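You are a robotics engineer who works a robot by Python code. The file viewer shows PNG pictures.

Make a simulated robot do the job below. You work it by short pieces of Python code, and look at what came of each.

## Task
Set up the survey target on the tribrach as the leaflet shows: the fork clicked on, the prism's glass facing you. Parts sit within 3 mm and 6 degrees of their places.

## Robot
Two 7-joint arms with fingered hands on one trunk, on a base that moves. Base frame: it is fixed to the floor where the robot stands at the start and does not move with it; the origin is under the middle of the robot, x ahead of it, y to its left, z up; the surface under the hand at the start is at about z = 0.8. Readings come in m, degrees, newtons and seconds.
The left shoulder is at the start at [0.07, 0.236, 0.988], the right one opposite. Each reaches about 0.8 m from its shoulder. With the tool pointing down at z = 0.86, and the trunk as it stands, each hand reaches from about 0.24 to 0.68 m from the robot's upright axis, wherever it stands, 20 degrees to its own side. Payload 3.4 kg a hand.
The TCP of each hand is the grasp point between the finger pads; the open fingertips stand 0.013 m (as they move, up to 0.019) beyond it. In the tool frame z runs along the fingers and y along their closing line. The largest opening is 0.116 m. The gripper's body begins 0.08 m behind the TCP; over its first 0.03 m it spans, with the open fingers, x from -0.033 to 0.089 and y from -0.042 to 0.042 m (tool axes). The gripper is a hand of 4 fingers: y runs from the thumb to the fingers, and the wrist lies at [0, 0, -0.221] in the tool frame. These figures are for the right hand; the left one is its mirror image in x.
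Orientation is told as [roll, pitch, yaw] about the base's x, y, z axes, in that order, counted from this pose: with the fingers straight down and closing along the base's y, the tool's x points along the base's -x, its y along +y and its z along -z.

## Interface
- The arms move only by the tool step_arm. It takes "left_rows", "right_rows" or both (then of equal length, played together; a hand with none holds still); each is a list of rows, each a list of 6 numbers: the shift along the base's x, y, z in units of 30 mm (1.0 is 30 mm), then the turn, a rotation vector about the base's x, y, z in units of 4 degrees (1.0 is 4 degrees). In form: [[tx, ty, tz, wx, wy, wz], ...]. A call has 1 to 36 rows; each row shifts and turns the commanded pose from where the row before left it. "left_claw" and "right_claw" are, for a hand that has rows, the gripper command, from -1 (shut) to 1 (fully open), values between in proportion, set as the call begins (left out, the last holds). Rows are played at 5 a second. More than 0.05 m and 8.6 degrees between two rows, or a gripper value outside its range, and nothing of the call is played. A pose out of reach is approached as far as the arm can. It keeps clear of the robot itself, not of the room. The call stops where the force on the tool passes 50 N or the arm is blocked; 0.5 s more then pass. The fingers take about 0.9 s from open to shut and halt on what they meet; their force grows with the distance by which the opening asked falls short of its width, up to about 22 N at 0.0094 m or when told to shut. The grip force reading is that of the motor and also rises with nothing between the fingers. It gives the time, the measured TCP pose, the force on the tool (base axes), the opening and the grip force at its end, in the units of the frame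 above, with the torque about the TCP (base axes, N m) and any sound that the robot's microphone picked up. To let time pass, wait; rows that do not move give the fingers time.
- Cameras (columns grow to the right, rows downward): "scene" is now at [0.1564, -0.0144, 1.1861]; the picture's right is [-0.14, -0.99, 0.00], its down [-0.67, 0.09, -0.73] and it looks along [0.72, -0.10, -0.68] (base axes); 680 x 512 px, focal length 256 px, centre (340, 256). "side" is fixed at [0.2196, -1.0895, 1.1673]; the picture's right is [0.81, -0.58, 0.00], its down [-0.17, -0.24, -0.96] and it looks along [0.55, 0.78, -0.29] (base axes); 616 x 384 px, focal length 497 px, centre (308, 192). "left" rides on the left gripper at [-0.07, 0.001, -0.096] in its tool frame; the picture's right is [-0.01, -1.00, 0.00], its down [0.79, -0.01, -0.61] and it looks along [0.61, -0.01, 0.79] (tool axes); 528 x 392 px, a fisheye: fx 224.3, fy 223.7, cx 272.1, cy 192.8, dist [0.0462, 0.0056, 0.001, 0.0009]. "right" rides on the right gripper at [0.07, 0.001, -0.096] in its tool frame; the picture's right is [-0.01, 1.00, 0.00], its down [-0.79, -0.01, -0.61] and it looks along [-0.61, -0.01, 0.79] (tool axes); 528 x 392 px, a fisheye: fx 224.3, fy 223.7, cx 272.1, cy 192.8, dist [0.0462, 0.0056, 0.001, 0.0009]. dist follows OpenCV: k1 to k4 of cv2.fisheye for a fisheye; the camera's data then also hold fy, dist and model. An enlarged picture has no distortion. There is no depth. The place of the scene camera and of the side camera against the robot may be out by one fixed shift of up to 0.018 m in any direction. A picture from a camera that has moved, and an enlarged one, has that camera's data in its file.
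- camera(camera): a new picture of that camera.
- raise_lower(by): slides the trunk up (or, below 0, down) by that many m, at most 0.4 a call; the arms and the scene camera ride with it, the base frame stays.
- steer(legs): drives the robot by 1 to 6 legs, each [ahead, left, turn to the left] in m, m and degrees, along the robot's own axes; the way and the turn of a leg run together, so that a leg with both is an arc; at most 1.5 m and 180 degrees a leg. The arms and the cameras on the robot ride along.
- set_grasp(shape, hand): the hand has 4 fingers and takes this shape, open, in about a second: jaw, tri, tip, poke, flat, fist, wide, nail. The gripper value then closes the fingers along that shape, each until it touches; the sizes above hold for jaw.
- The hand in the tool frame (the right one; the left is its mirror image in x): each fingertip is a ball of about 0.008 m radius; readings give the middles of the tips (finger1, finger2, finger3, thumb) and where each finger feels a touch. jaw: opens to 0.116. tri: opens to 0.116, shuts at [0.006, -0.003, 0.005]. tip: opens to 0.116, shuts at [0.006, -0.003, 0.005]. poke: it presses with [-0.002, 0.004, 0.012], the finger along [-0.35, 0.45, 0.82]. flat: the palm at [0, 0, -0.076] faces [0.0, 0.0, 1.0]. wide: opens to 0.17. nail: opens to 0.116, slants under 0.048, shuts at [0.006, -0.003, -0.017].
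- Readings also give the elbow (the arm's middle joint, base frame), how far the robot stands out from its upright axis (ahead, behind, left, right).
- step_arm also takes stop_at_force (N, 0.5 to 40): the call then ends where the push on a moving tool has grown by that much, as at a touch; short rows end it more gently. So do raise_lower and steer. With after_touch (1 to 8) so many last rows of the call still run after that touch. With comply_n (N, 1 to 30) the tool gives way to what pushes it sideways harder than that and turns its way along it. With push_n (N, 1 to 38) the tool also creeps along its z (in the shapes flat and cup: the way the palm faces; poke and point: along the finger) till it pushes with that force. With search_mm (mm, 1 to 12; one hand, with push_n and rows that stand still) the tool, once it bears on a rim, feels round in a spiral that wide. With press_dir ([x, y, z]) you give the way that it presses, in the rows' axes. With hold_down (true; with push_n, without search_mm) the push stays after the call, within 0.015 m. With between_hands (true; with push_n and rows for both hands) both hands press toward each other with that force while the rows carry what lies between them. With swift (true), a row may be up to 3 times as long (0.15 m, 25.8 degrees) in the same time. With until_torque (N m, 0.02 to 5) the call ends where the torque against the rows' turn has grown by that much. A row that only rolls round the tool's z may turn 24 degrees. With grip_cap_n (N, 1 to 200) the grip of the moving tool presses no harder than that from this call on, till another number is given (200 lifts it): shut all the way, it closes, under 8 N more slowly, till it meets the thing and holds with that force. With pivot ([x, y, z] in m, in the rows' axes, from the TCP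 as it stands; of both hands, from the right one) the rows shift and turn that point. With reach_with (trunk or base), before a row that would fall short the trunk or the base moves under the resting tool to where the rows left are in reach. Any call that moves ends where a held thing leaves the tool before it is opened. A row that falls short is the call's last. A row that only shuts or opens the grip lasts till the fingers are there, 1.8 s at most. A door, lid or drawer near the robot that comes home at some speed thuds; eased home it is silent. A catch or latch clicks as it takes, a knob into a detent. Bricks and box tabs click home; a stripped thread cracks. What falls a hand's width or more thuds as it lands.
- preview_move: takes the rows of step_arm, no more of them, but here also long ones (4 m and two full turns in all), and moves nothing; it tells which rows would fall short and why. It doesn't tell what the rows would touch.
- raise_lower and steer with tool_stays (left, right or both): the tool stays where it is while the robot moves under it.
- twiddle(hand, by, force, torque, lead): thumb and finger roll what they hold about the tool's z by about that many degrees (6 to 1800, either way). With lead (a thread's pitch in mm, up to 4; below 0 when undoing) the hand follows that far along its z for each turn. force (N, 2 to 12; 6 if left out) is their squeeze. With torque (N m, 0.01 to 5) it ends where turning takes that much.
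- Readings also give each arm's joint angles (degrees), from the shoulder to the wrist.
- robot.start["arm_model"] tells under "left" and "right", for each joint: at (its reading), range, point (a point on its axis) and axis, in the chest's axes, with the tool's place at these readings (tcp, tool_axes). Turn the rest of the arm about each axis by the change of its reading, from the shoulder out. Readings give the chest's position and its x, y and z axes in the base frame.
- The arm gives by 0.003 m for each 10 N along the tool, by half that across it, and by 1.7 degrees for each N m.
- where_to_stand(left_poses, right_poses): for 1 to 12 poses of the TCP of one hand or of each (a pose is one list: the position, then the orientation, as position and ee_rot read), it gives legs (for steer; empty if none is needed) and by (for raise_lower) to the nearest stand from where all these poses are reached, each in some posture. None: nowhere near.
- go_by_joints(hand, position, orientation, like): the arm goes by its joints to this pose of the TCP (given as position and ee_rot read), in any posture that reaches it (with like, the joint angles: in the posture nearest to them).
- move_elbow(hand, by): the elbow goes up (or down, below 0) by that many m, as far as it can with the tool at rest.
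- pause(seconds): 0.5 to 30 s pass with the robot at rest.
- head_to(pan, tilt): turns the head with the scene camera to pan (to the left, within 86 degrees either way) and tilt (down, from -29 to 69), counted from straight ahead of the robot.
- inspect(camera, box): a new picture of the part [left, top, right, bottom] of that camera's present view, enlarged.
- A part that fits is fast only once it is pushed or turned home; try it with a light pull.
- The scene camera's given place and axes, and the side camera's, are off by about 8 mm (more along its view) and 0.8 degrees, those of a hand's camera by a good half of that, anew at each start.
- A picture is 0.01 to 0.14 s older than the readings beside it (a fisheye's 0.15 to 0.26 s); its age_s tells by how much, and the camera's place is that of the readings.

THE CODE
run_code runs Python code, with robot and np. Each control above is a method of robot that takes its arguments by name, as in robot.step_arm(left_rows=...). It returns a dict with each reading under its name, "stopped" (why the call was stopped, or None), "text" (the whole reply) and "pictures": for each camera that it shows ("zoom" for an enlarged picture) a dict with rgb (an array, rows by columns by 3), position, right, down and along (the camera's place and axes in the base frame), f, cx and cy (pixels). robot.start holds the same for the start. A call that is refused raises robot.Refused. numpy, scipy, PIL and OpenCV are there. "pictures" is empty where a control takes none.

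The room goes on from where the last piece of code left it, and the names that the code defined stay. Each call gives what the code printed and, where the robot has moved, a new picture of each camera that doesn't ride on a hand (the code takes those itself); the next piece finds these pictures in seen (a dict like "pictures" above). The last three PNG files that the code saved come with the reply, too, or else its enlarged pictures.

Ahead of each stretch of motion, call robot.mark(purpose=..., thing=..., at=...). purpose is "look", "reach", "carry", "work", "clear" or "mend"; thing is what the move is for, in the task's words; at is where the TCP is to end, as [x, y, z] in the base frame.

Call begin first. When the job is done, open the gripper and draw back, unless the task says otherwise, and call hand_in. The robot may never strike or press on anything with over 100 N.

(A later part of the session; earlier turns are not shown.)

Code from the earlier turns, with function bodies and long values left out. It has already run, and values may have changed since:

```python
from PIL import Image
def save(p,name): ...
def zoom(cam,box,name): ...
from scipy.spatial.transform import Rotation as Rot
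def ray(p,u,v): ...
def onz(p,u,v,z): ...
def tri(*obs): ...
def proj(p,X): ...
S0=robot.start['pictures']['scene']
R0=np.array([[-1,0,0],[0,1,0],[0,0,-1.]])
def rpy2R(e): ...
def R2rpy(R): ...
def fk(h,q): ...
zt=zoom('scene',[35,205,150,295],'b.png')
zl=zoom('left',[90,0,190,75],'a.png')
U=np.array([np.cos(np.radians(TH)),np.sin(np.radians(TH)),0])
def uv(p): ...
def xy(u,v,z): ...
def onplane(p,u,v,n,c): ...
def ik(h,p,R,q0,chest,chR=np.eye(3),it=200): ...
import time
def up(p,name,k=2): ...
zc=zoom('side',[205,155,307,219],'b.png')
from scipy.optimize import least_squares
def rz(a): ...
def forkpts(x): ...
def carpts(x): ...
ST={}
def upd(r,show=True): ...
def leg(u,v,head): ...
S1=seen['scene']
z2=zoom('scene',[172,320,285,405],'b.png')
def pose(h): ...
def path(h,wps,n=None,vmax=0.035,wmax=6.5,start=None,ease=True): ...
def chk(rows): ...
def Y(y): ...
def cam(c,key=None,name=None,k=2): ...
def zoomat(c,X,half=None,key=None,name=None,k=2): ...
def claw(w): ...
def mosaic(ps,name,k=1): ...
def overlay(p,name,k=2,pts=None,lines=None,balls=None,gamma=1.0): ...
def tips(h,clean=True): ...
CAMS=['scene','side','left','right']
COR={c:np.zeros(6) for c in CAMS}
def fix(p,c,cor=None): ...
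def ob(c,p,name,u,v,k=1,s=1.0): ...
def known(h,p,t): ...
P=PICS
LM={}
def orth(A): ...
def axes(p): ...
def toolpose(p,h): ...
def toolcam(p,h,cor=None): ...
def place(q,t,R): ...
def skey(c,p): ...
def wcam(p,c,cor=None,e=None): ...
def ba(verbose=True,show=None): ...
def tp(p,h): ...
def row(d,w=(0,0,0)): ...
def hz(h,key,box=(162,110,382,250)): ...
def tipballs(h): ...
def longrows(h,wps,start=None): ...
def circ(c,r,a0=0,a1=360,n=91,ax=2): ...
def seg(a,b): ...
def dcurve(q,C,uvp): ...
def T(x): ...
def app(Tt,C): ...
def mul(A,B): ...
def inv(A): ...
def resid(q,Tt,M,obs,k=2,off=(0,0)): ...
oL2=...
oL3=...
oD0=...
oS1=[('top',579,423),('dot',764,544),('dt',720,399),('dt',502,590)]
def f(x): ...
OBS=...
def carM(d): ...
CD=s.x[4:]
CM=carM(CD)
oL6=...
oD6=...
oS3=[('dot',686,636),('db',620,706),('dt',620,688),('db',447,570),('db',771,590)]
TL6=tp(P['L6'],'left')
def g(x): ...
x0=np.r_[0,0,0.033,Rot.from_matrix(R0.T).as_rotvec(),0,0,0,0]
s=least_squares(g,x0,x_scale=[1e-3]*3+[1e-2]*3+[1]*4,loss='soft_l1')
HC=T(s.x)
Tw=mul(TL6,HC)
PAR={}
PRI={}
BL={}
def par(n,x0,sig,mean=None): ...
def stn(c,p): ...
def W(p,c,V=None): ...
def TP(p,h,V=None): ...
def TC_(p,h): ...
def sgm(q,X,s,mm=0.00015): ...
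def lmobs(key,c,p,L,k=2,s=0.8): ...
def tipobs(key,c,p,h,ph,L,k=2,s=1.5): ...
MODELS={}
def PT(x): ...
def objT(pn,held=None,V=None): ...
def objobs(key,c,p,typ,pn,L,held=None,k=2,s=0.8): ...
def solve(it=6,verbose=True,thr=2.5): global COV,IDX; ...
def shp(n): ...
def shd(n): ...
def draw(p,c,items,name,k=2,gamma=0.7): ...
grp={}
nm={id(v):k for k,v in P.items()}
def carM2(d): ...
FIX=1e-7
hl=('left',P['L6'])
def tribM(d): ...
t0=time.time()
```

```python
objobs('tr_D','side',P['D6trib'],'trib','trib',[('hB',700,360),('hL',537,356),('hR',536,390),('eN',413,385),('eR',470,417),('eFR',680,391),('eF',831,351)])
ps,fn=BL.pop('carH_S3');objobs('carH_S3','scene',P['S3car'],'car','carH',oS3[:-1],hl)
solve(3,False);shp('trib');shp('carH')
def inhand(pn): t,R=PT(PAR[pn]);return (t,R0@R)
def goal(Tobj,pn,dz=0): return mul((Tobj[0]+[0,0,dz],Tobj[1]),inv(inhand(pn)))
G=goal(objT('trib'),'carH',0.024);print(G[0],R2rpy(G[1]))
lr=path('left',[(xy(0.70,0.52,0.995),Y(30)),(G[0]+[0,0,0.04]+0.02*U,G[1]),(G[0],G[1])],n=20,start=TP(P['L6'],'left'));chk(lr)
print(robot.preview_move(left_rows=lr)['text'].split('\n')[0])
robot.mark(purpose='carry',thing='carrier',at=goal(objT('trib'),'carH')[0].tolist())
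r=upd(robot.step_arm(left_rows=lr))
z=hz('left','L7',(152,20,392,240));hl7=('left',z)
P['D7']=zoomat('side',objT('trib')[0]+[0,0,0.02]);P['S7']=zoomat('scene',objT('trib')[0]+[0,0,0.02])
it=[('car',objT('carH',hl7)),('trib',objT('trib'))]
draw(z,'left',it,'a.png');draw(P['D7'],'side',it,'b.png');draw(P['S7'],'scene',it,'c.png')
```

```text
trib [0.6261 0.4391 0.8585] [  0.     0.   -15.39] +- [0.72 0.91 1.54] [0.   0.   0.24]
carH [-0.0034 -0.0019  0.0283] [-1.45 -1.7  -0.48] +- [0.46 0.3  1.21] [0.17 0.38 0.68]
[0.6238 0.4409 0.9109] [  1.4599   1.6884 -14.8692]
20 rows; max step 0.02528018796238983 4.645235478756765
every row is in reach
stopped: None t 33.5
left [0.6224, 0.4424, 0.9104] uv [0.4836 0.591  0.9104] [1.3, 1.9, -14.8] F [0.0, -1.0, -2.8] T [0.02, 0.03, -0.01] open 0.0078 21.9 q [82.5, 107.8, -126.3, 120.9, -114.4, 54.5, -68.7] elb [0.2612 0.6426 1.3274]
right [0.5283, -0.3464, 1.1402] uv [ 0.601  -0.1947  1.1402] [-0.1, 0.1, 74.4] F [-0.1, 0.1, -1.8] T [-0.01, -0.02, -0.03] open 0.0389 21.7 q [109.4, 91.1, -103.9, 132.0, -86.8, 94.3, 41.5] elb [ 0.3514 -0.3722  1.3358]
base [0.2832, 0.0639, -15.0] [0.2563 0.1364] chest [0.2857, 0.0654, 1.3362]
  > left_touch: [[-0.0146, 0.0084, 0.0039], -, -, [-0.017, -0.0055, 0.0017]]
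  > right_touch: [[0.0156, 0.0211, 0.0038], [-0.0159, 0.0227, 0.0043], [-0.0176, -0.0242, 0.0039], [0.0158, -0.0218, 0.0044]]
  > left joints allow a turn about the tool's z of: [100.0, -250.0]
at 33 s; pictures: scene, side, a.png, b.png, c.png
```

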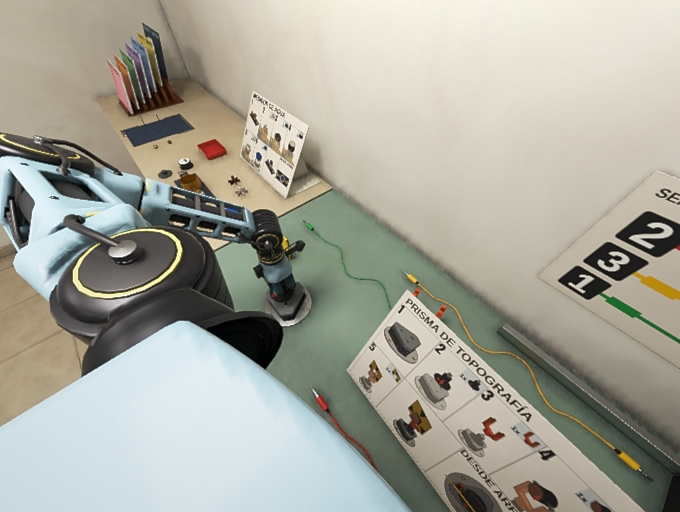

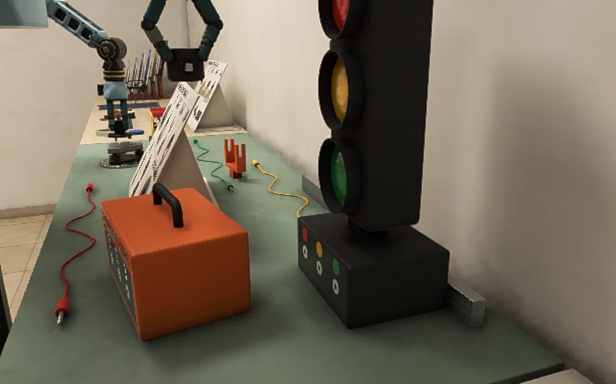

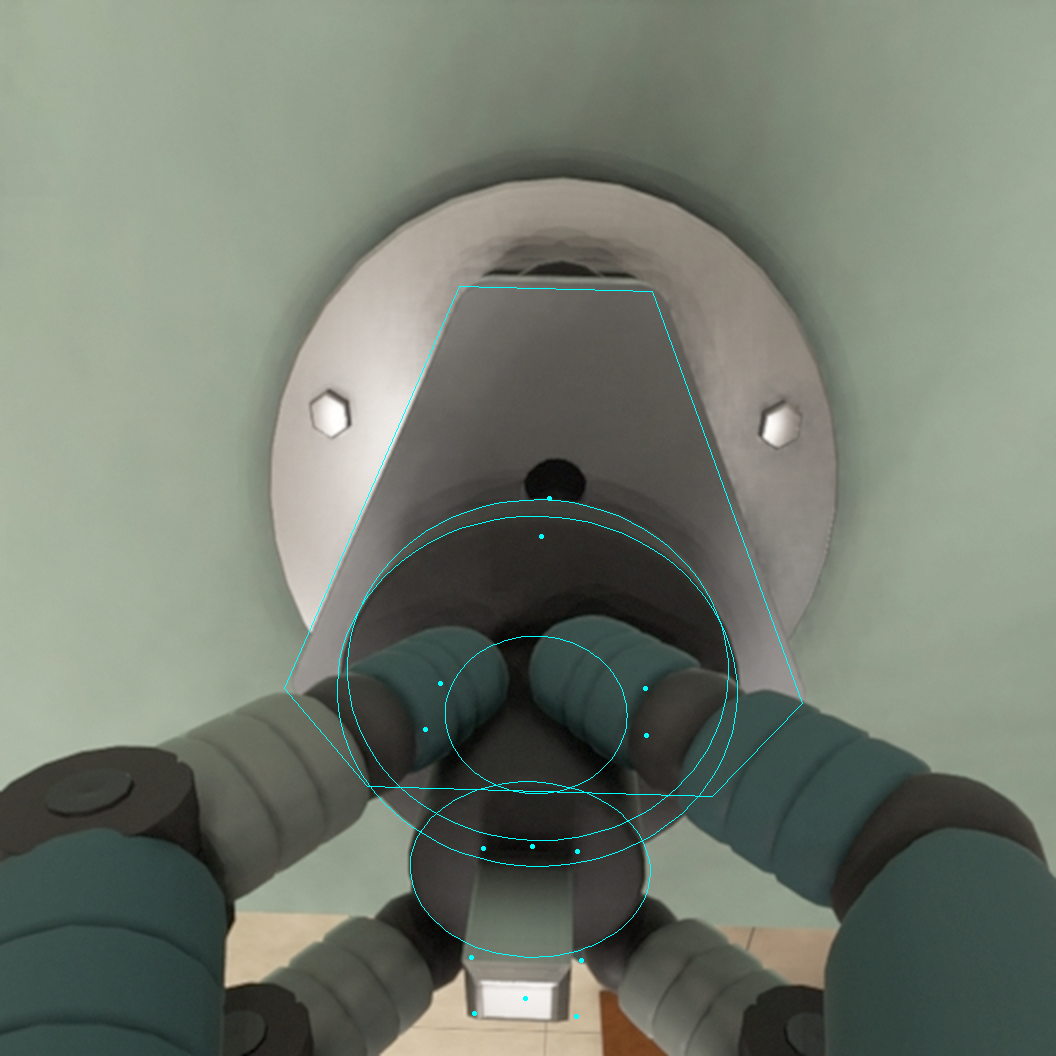

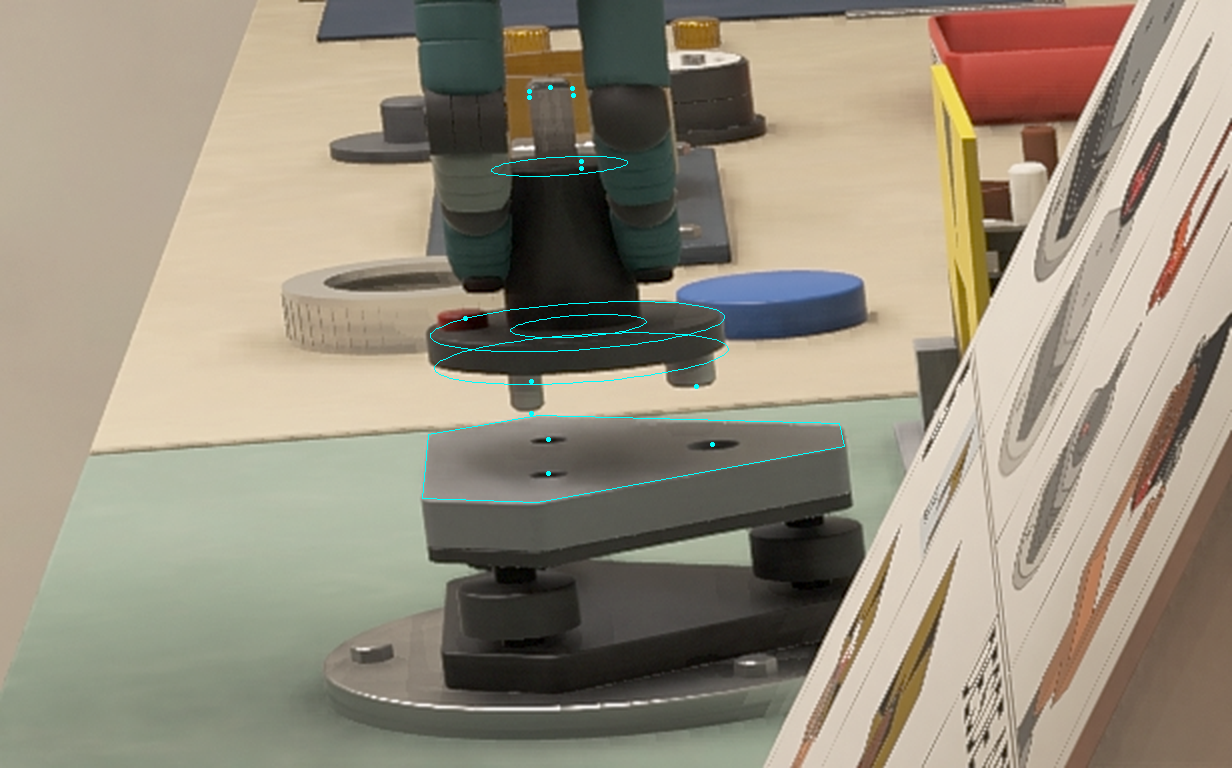

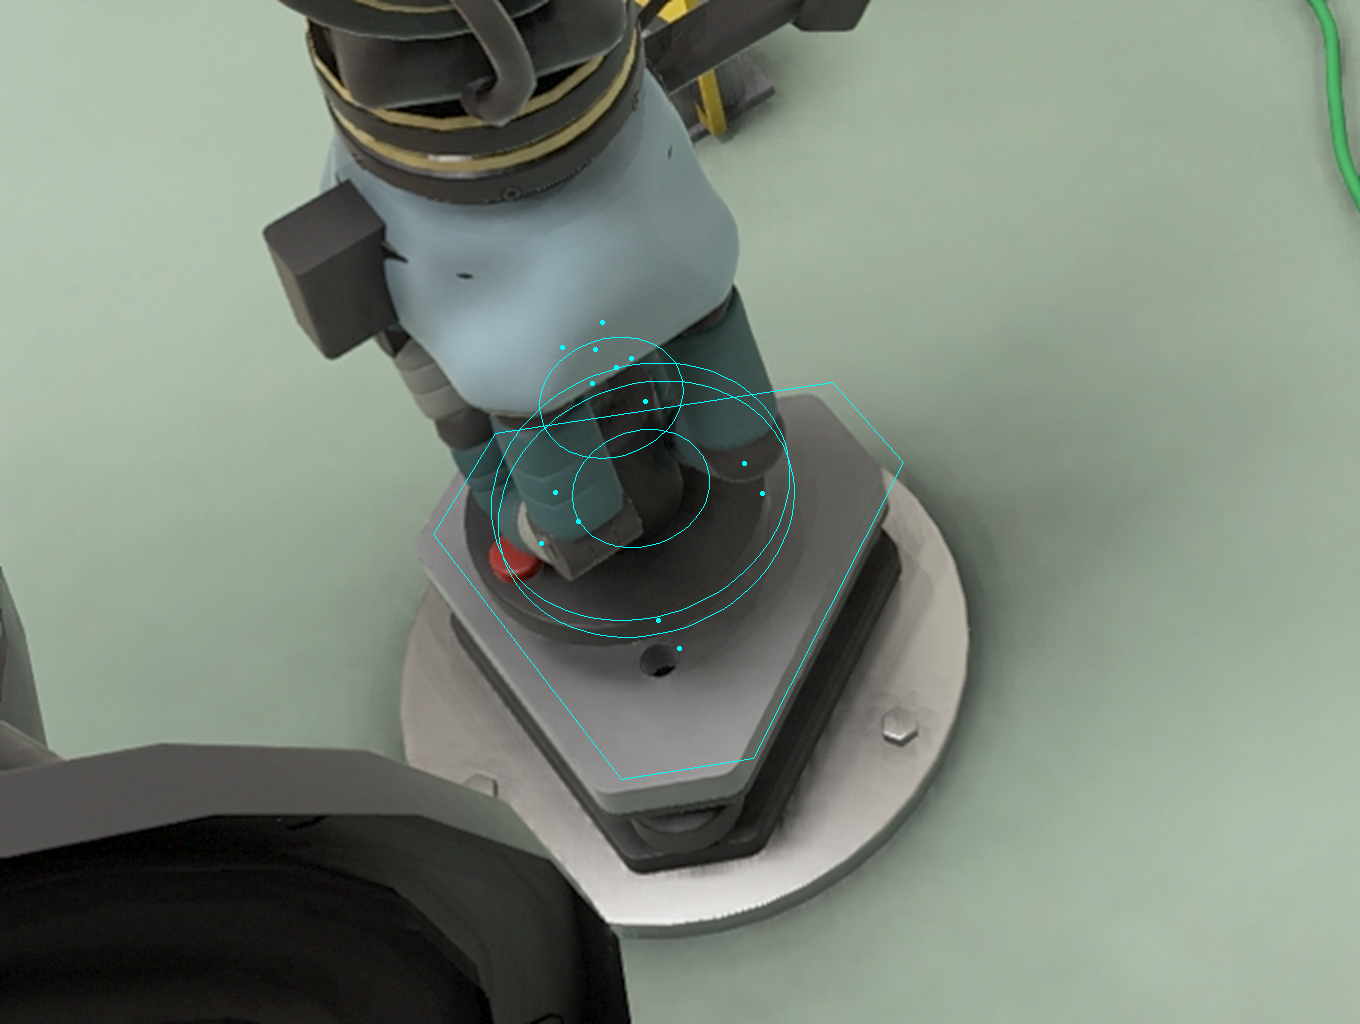

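```python
overlay(P['L7'],'a.png',3,gamma=0.55)
im=Image.fromarray((255*(P['D7']['rgb']/255.)**0.6).astype(np.uint8)).crop((180,20,460,300)).resize((1400,1400),Image.LANCZOS);im.save('b.png')
im=Image.fromarray((255*(P['S7']['rgb']/255.)**0.5).astype(np.uint8)).crop((190,170,470,450)).resize((1400,1400),Image.LANCZOS);im.save('c.png')
print(ST['left_fingertips'])
```

```text
[[-0.0188, 0.0099, 0.0037], [0.0199, 0.0045, 0.0041], [0.0193, -0.0047, 0.0031], [-0.0208, -0.008, 0.0025]]
at 33 s; pictures: a.png, b.png, c.png
```

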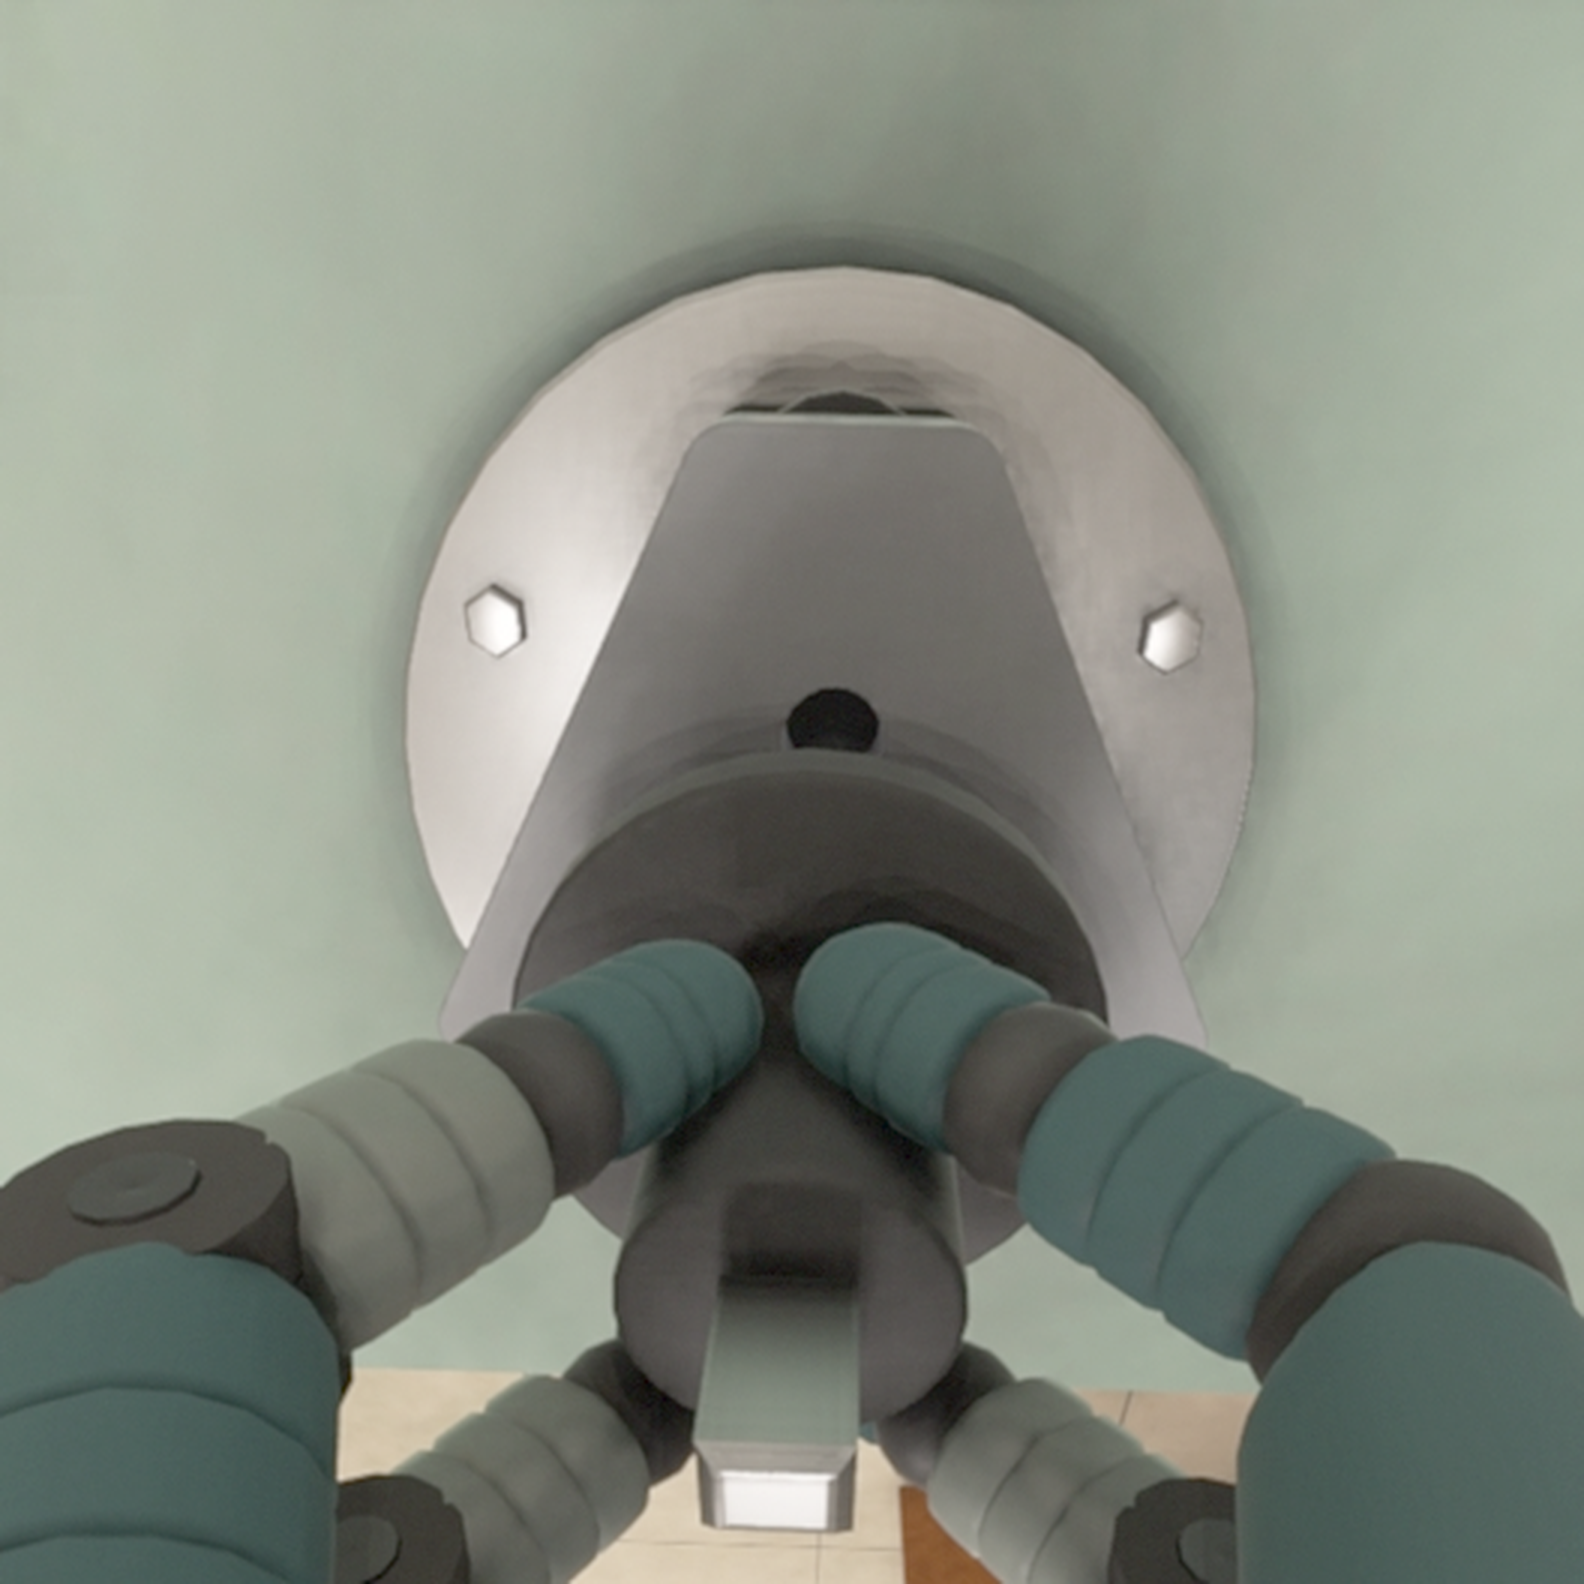

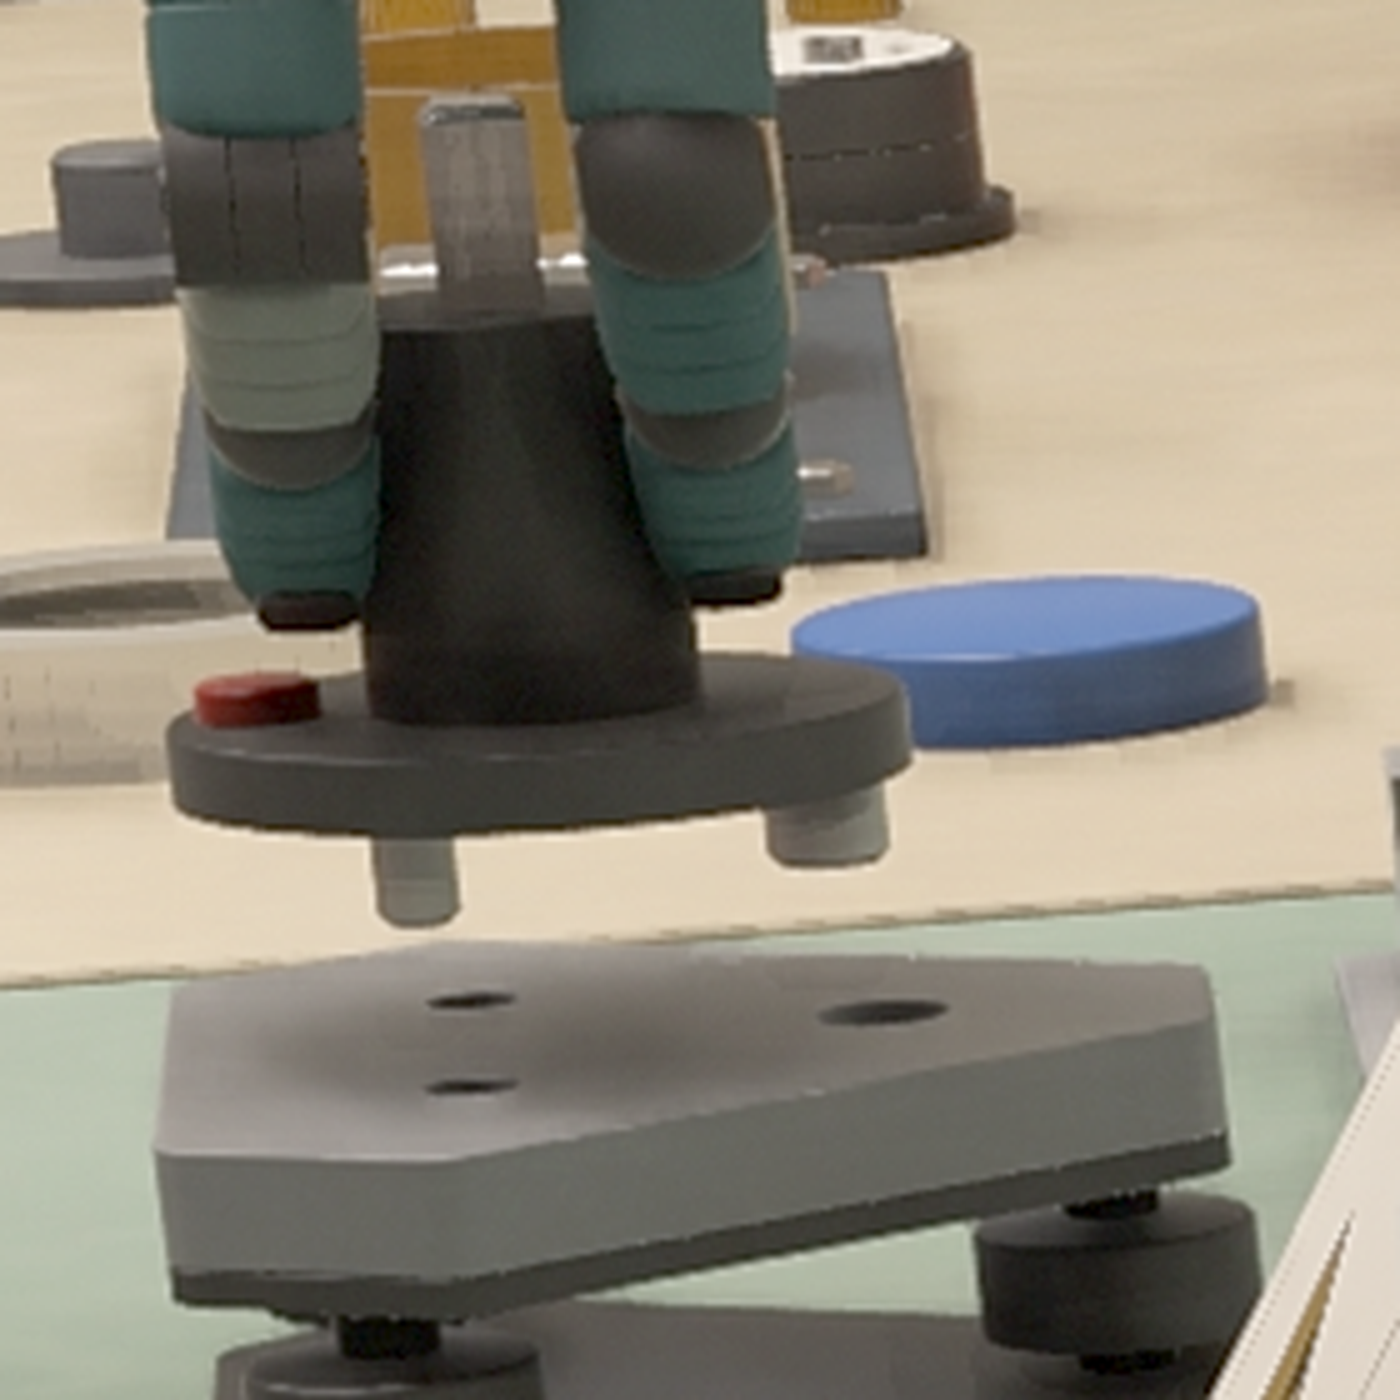

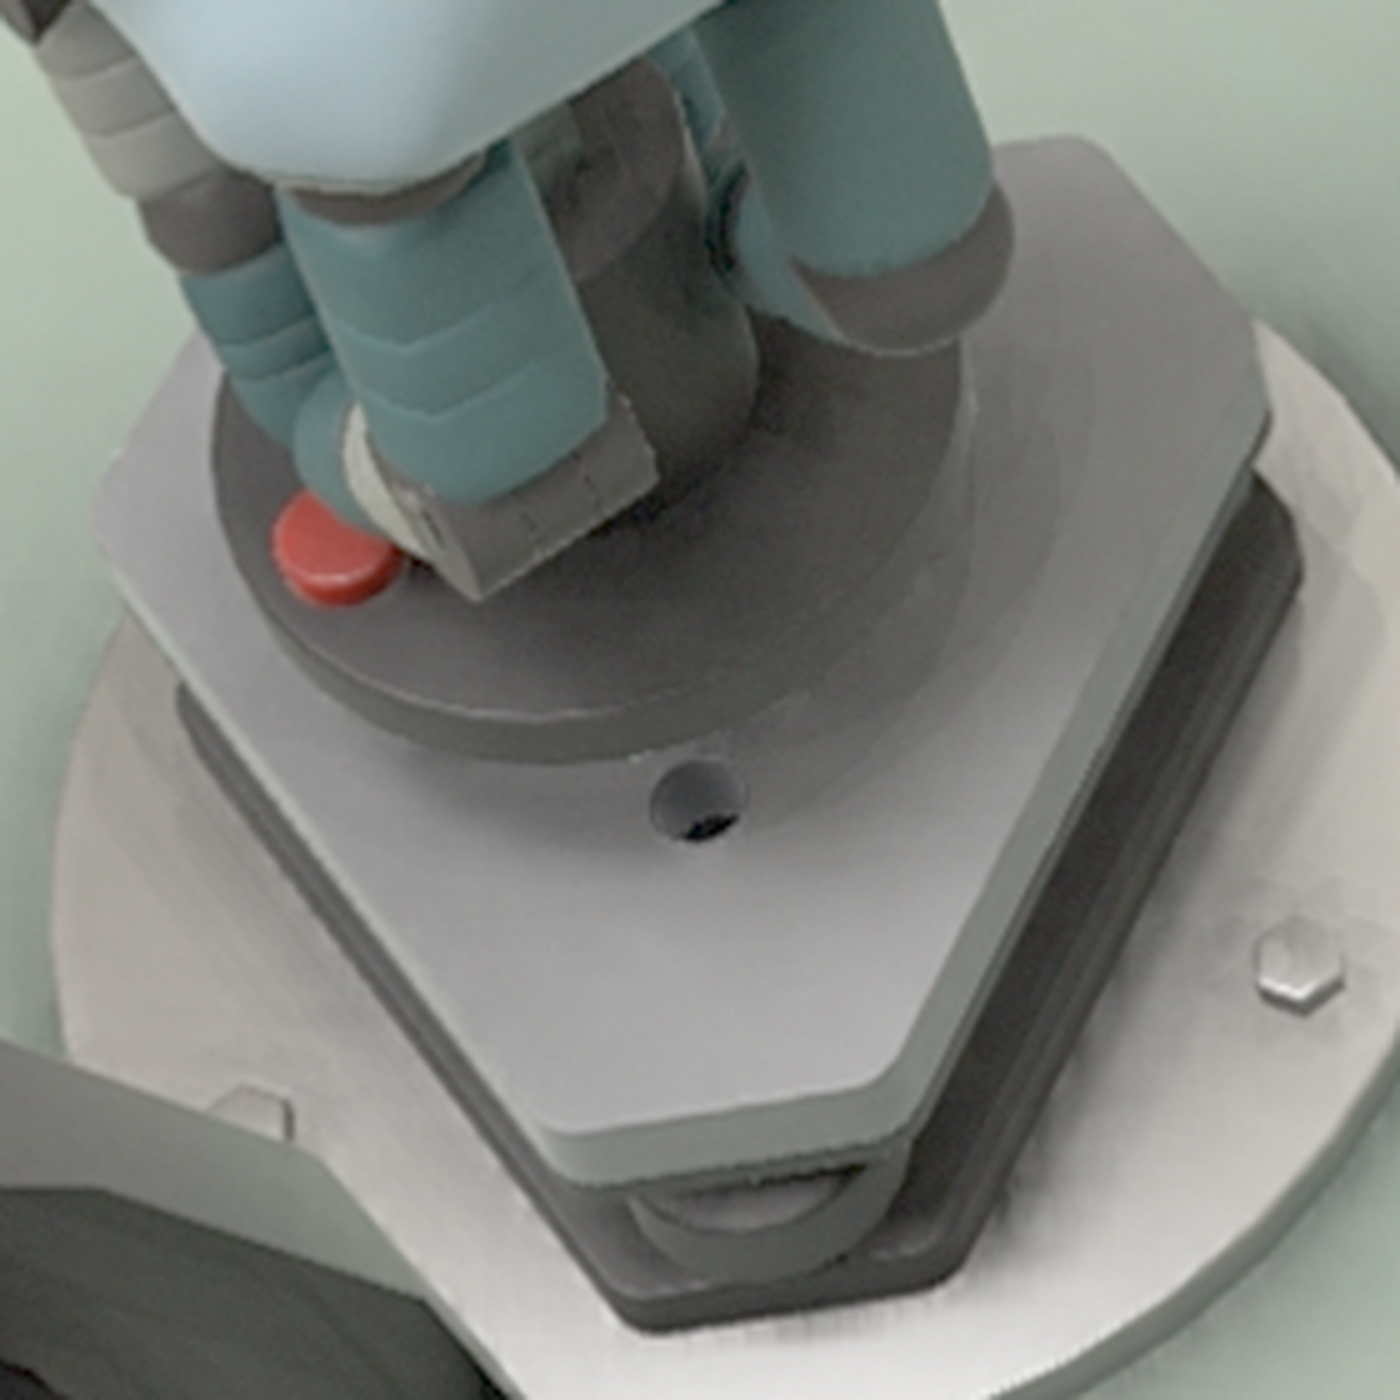

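```python
def stn(c,p):
    k=skey(c,p)
    if k is None: return 'st_None'
    return par('st_'+str([k[0]]+[float(x) for x in k[1:]]),np.zeros(6),[.0006]*3+[.0012]*3 if c!='scene' else [.001]*3+[.003]*3)
def crop(L,x0,y0,k): return [(n,x0+u/k,y0+v/k) for n,u,v in L]
def view(p,name,box,k=5,gamma=0.6):
    im=Image.fromarray((255*(p['rgb']/255.)**gamma).astype(np.uint8)).crop(box);im.resize((im.width*k,im.height*k),Image.LANCZOS).save(name)
par('carH2',PAR['carH'],1)
objobs('tr_L7','left',P['L7'],'trib','trib',[('hB',833,729),('eF',780,424),('eF',920,428),('eFL',645,551),('eFL',560,740),('eFL',470,945),('eFR',1030,535),('eFR',1100,728),('eFR',1180,950)],k=3)
objobs('c_L7','left',P['L7'],'car','carH2',[('sFL',693,1444),('sFR',858,1446),('top',775,1503),('st',614,1300),('st',967,1305),('db',825,749),('dt',825,779),('dt',513,995),('dt',1107,1015),('db',660,790),('db',980,797),('bFL',718,1279),('bFR',859,1281)],hl7,k=3)
objobs('tr_D7','side',P['D7'],'trib','trib',crop([('hB',884,1012),('hL',471,1000),('hR',471,1086),('eN',163,1070),('eR',300,1157),('eFR',830,1092),('eF',1212,995)],180,20,5),k=1,s=0.5)
objobs('c_D7','side',P['D7'],'car','carH2',crop([('pR',419,916),('pB',829,855),('top',473,100),('dot',256,686),('db',540,832),('dt',540,758),('st',490,329),('sb',535,722)],180,20,5),hl7,k=1,s=0.5)
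objobs('tr_S7','scene',P['S7'],'trib','trib',crop([('hR',699,800),('eF',1175,225),('eN',320,830),('eR',720,1109),('eFR',1075,705),('eL',150,392)],190,170,5),k=1,s=0.6)
objobs('c_S7','scene',P['S7'],'car','carH2',crop([('dot',333,540),('db',550,765),('dt',530,717),('dt',211,460),('dt',962,385),('dt',830,616),('db',370,712),('sb',757,370)],190,170,5),hl7,k=1,s=0.6)
solve();shp('trib');shp('carH2');shp('carH');shd('dim_car')
def rel(A,B):
    t,R=mul(inv(A),B);return (t*1000).round(2),Rot.from_matrix(R).as_euler('xyz',degrees=True).round(2)
print('carrier in tribrach',rel(objT('trib'),objT('carH2',hl7)))
it=[('car',objT('carH2',hl7)),('trib',objT('trib'))]
draw(P['L7'],'left',it,'a.png');draw(P['D7'],'side',it,'b.png');draw(P['S7'],'scene',it,'c.png')
```

```text
res car_L2 [ 0.6 -0.1 -0.1  0.6  0.6 -0.8  0.  -0.3 -0.1 -0.8 -1.2 -0.9  0.  -0.9
 -0.2 -0.6  1.4  3.2 -1.1  0.2 -0.   0.3]
  res tr_L7 [ 0.3  4.6  0.6  1.   0.5 -0.2 -0.2  0.  -0.4 -0.7]
scene [-2.1 -1.7 -1.3] [-0.3   0.75  0.29]
side [7.  4.3 9.3] [-0.11 -0.14  0.46]
left [ 0.6 -0.2  3.5] [-0.25 -0.18  0.1 ]
right [  0.4  -2.9 -10.4] [-0.04 -0.23  0.22]
trib [0.6262 0.4382 0.8581] [  0.     0.   -15.39] +- [0.5  0.53 1.26] [0.   0.   0.18]
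carH2 [-0.003  -0.0024  0.0277] [-2.76 -1.3   0.61] +- [0.39 0.29 1.15] [0.19 0.26 0.62]
carH [-0.0032 -0.0019  0.0284] [-1.49 -1.58 -0.5 ] +- [0.39 0.28 1.16] [0.16 0.34 0.67]
dim_car [34.7 15.9  6.1 66.3 67.9 48.1 26.1 26.4  5.   8.  11.5  9.1]
carrier in tribrach (array([-3.08,  1.98, 25.38]), array([-1.44,  0.58,  1.19]))
at 33 s; pictures: a.png, b.png, c.png
```

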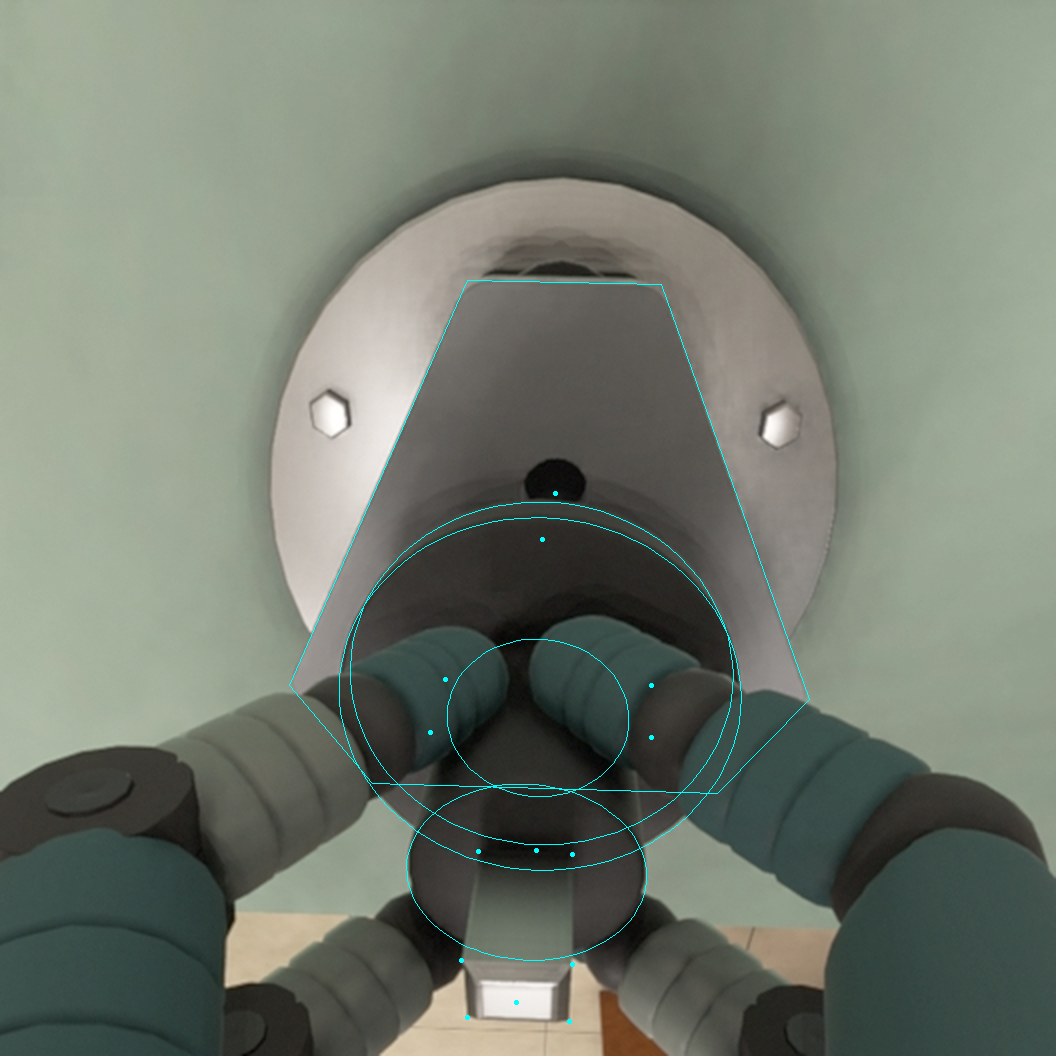

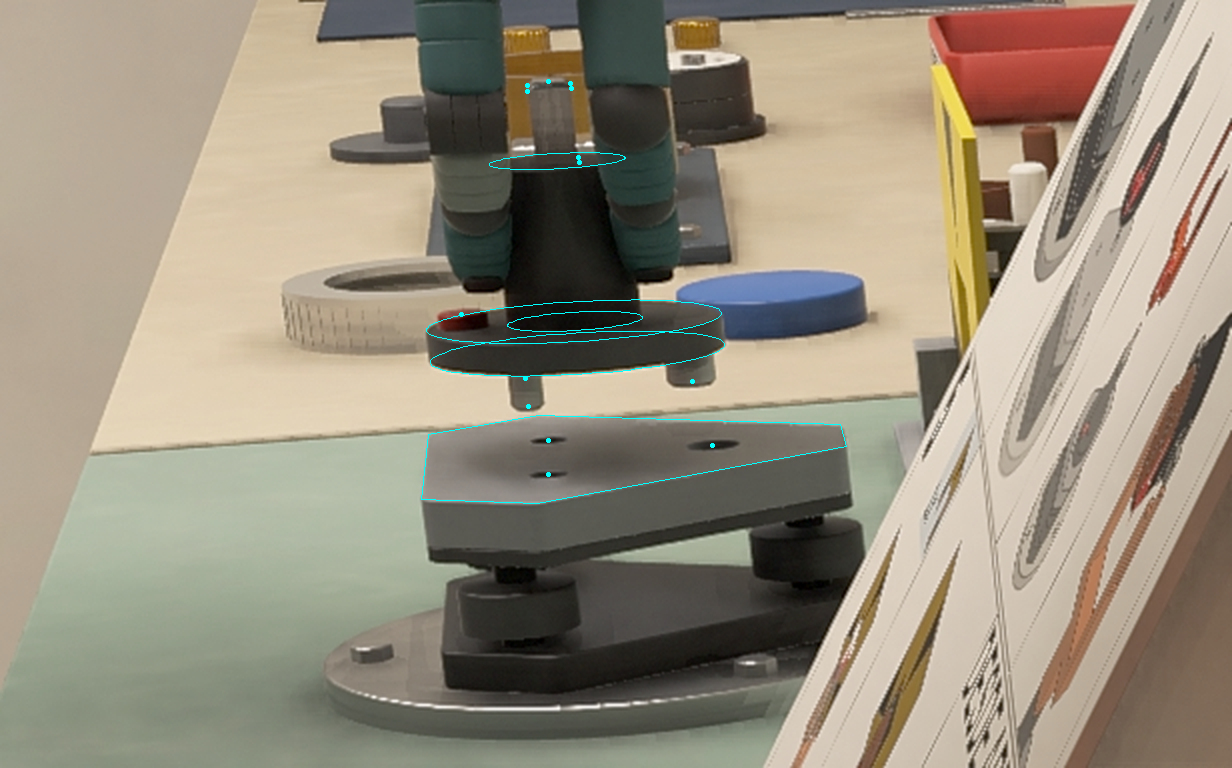

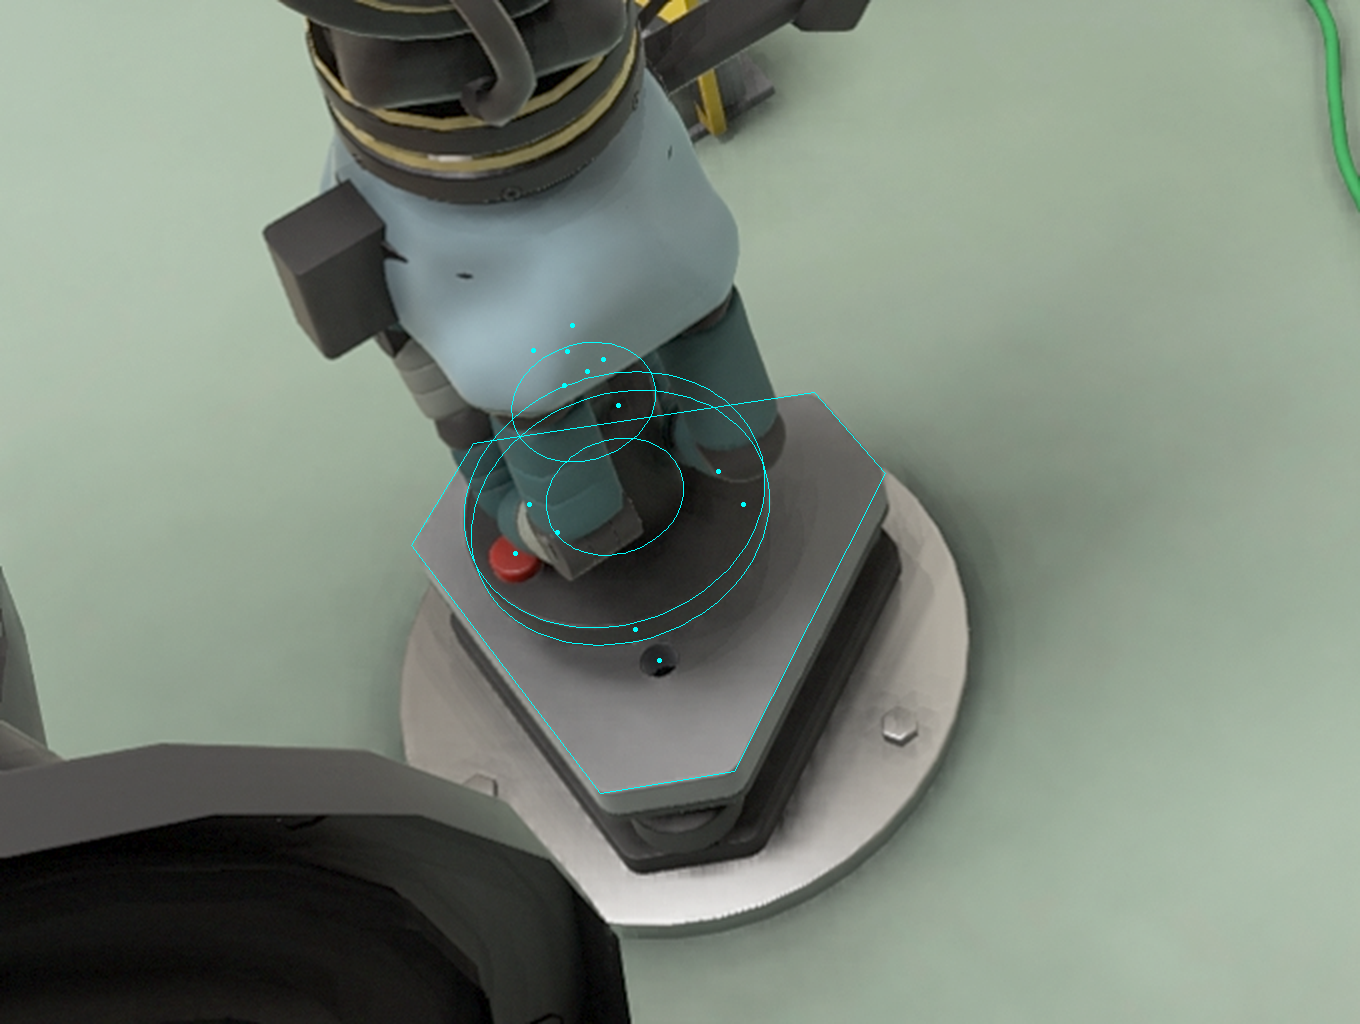

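```python
G=goal(objT('trib'),'carH2',0.0115);cur=TP(P['L7'],'left');print(G[0]-cur[0])
lr=path('left',[G],n=3,start=cur,ease=False)+[[0]*6]
r=upd(robot.step_arm(left_rows=lr))
z=hz('left','L8',(152,20,392,240));hl8=('left',z)
P['D8']=zoomat('side',objT('trib')[0]+[0,0,0.02])
it=[('car',objT('carH2',hl8)),('trib',objT('trib'))]
print('carrier in tribrach',rel(objT('trib'),objT('carH2',hl8)))
overlay(z,'a.png',3,gamma=0.55);view(P['D8'],'b.png',(180,20,460,300))
```

```text
[ 0.002  -0.0033 -0.0139]
stopped: None t 34.9
left [0.6252, 0.4377, 0.8969] uv [0.4875 0.5872 0.8969] [2.9, 1.5, -15.8] F [0.6, 0.7, -2.8] T [0.0, 0.0, 0.02] open 0.0078 22.0 q [79.6, 103.4, -127.4, 119.6, -118.5, 51.0, -63.8] elb [0.283 0.646 1.329]
right [0.5286, -0.3465, 1.1403] uv [ 0.6013 -0.1947  1.1403] [-0.1, 0.1, 74.4] F [-0.3, 0.0, -2.5] T [0.02, 0.01, -0.01] open 0.0389 21.9 q [109.2, 91.2, -104.1, 132.0, -87.1, 93.9, 41.5] elb [ 0.3512 -0.3681  1.3387]
base [0.2831, 0.0639, -15.0] [0.2562 0.1363] chest [0.2865, 0.0652, 1.3389]
  > left_touch: [[-0.0133, 0.0077, 0.0036], -, [0.0158, -0.0017, 0.0027], [-0.0168, -0.006, 0.0025]]
  > right_touch: [[0.0151, 0.0223, 0.0037], [-0.0161, 0.0228, 0.004], [-0.0165, -0.0242, 0.0039], [0.016, -0.0219, 0.0043]]
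  > left joints allow a turn about the tool's z of: [110.0, -240.0]
carrier in tribrach (array([ 1.38, -1.14, 11.66]), array([0.13, 0.15, 0.07]))
at 35 s; pictures: scene, side, a.png, b.png
```

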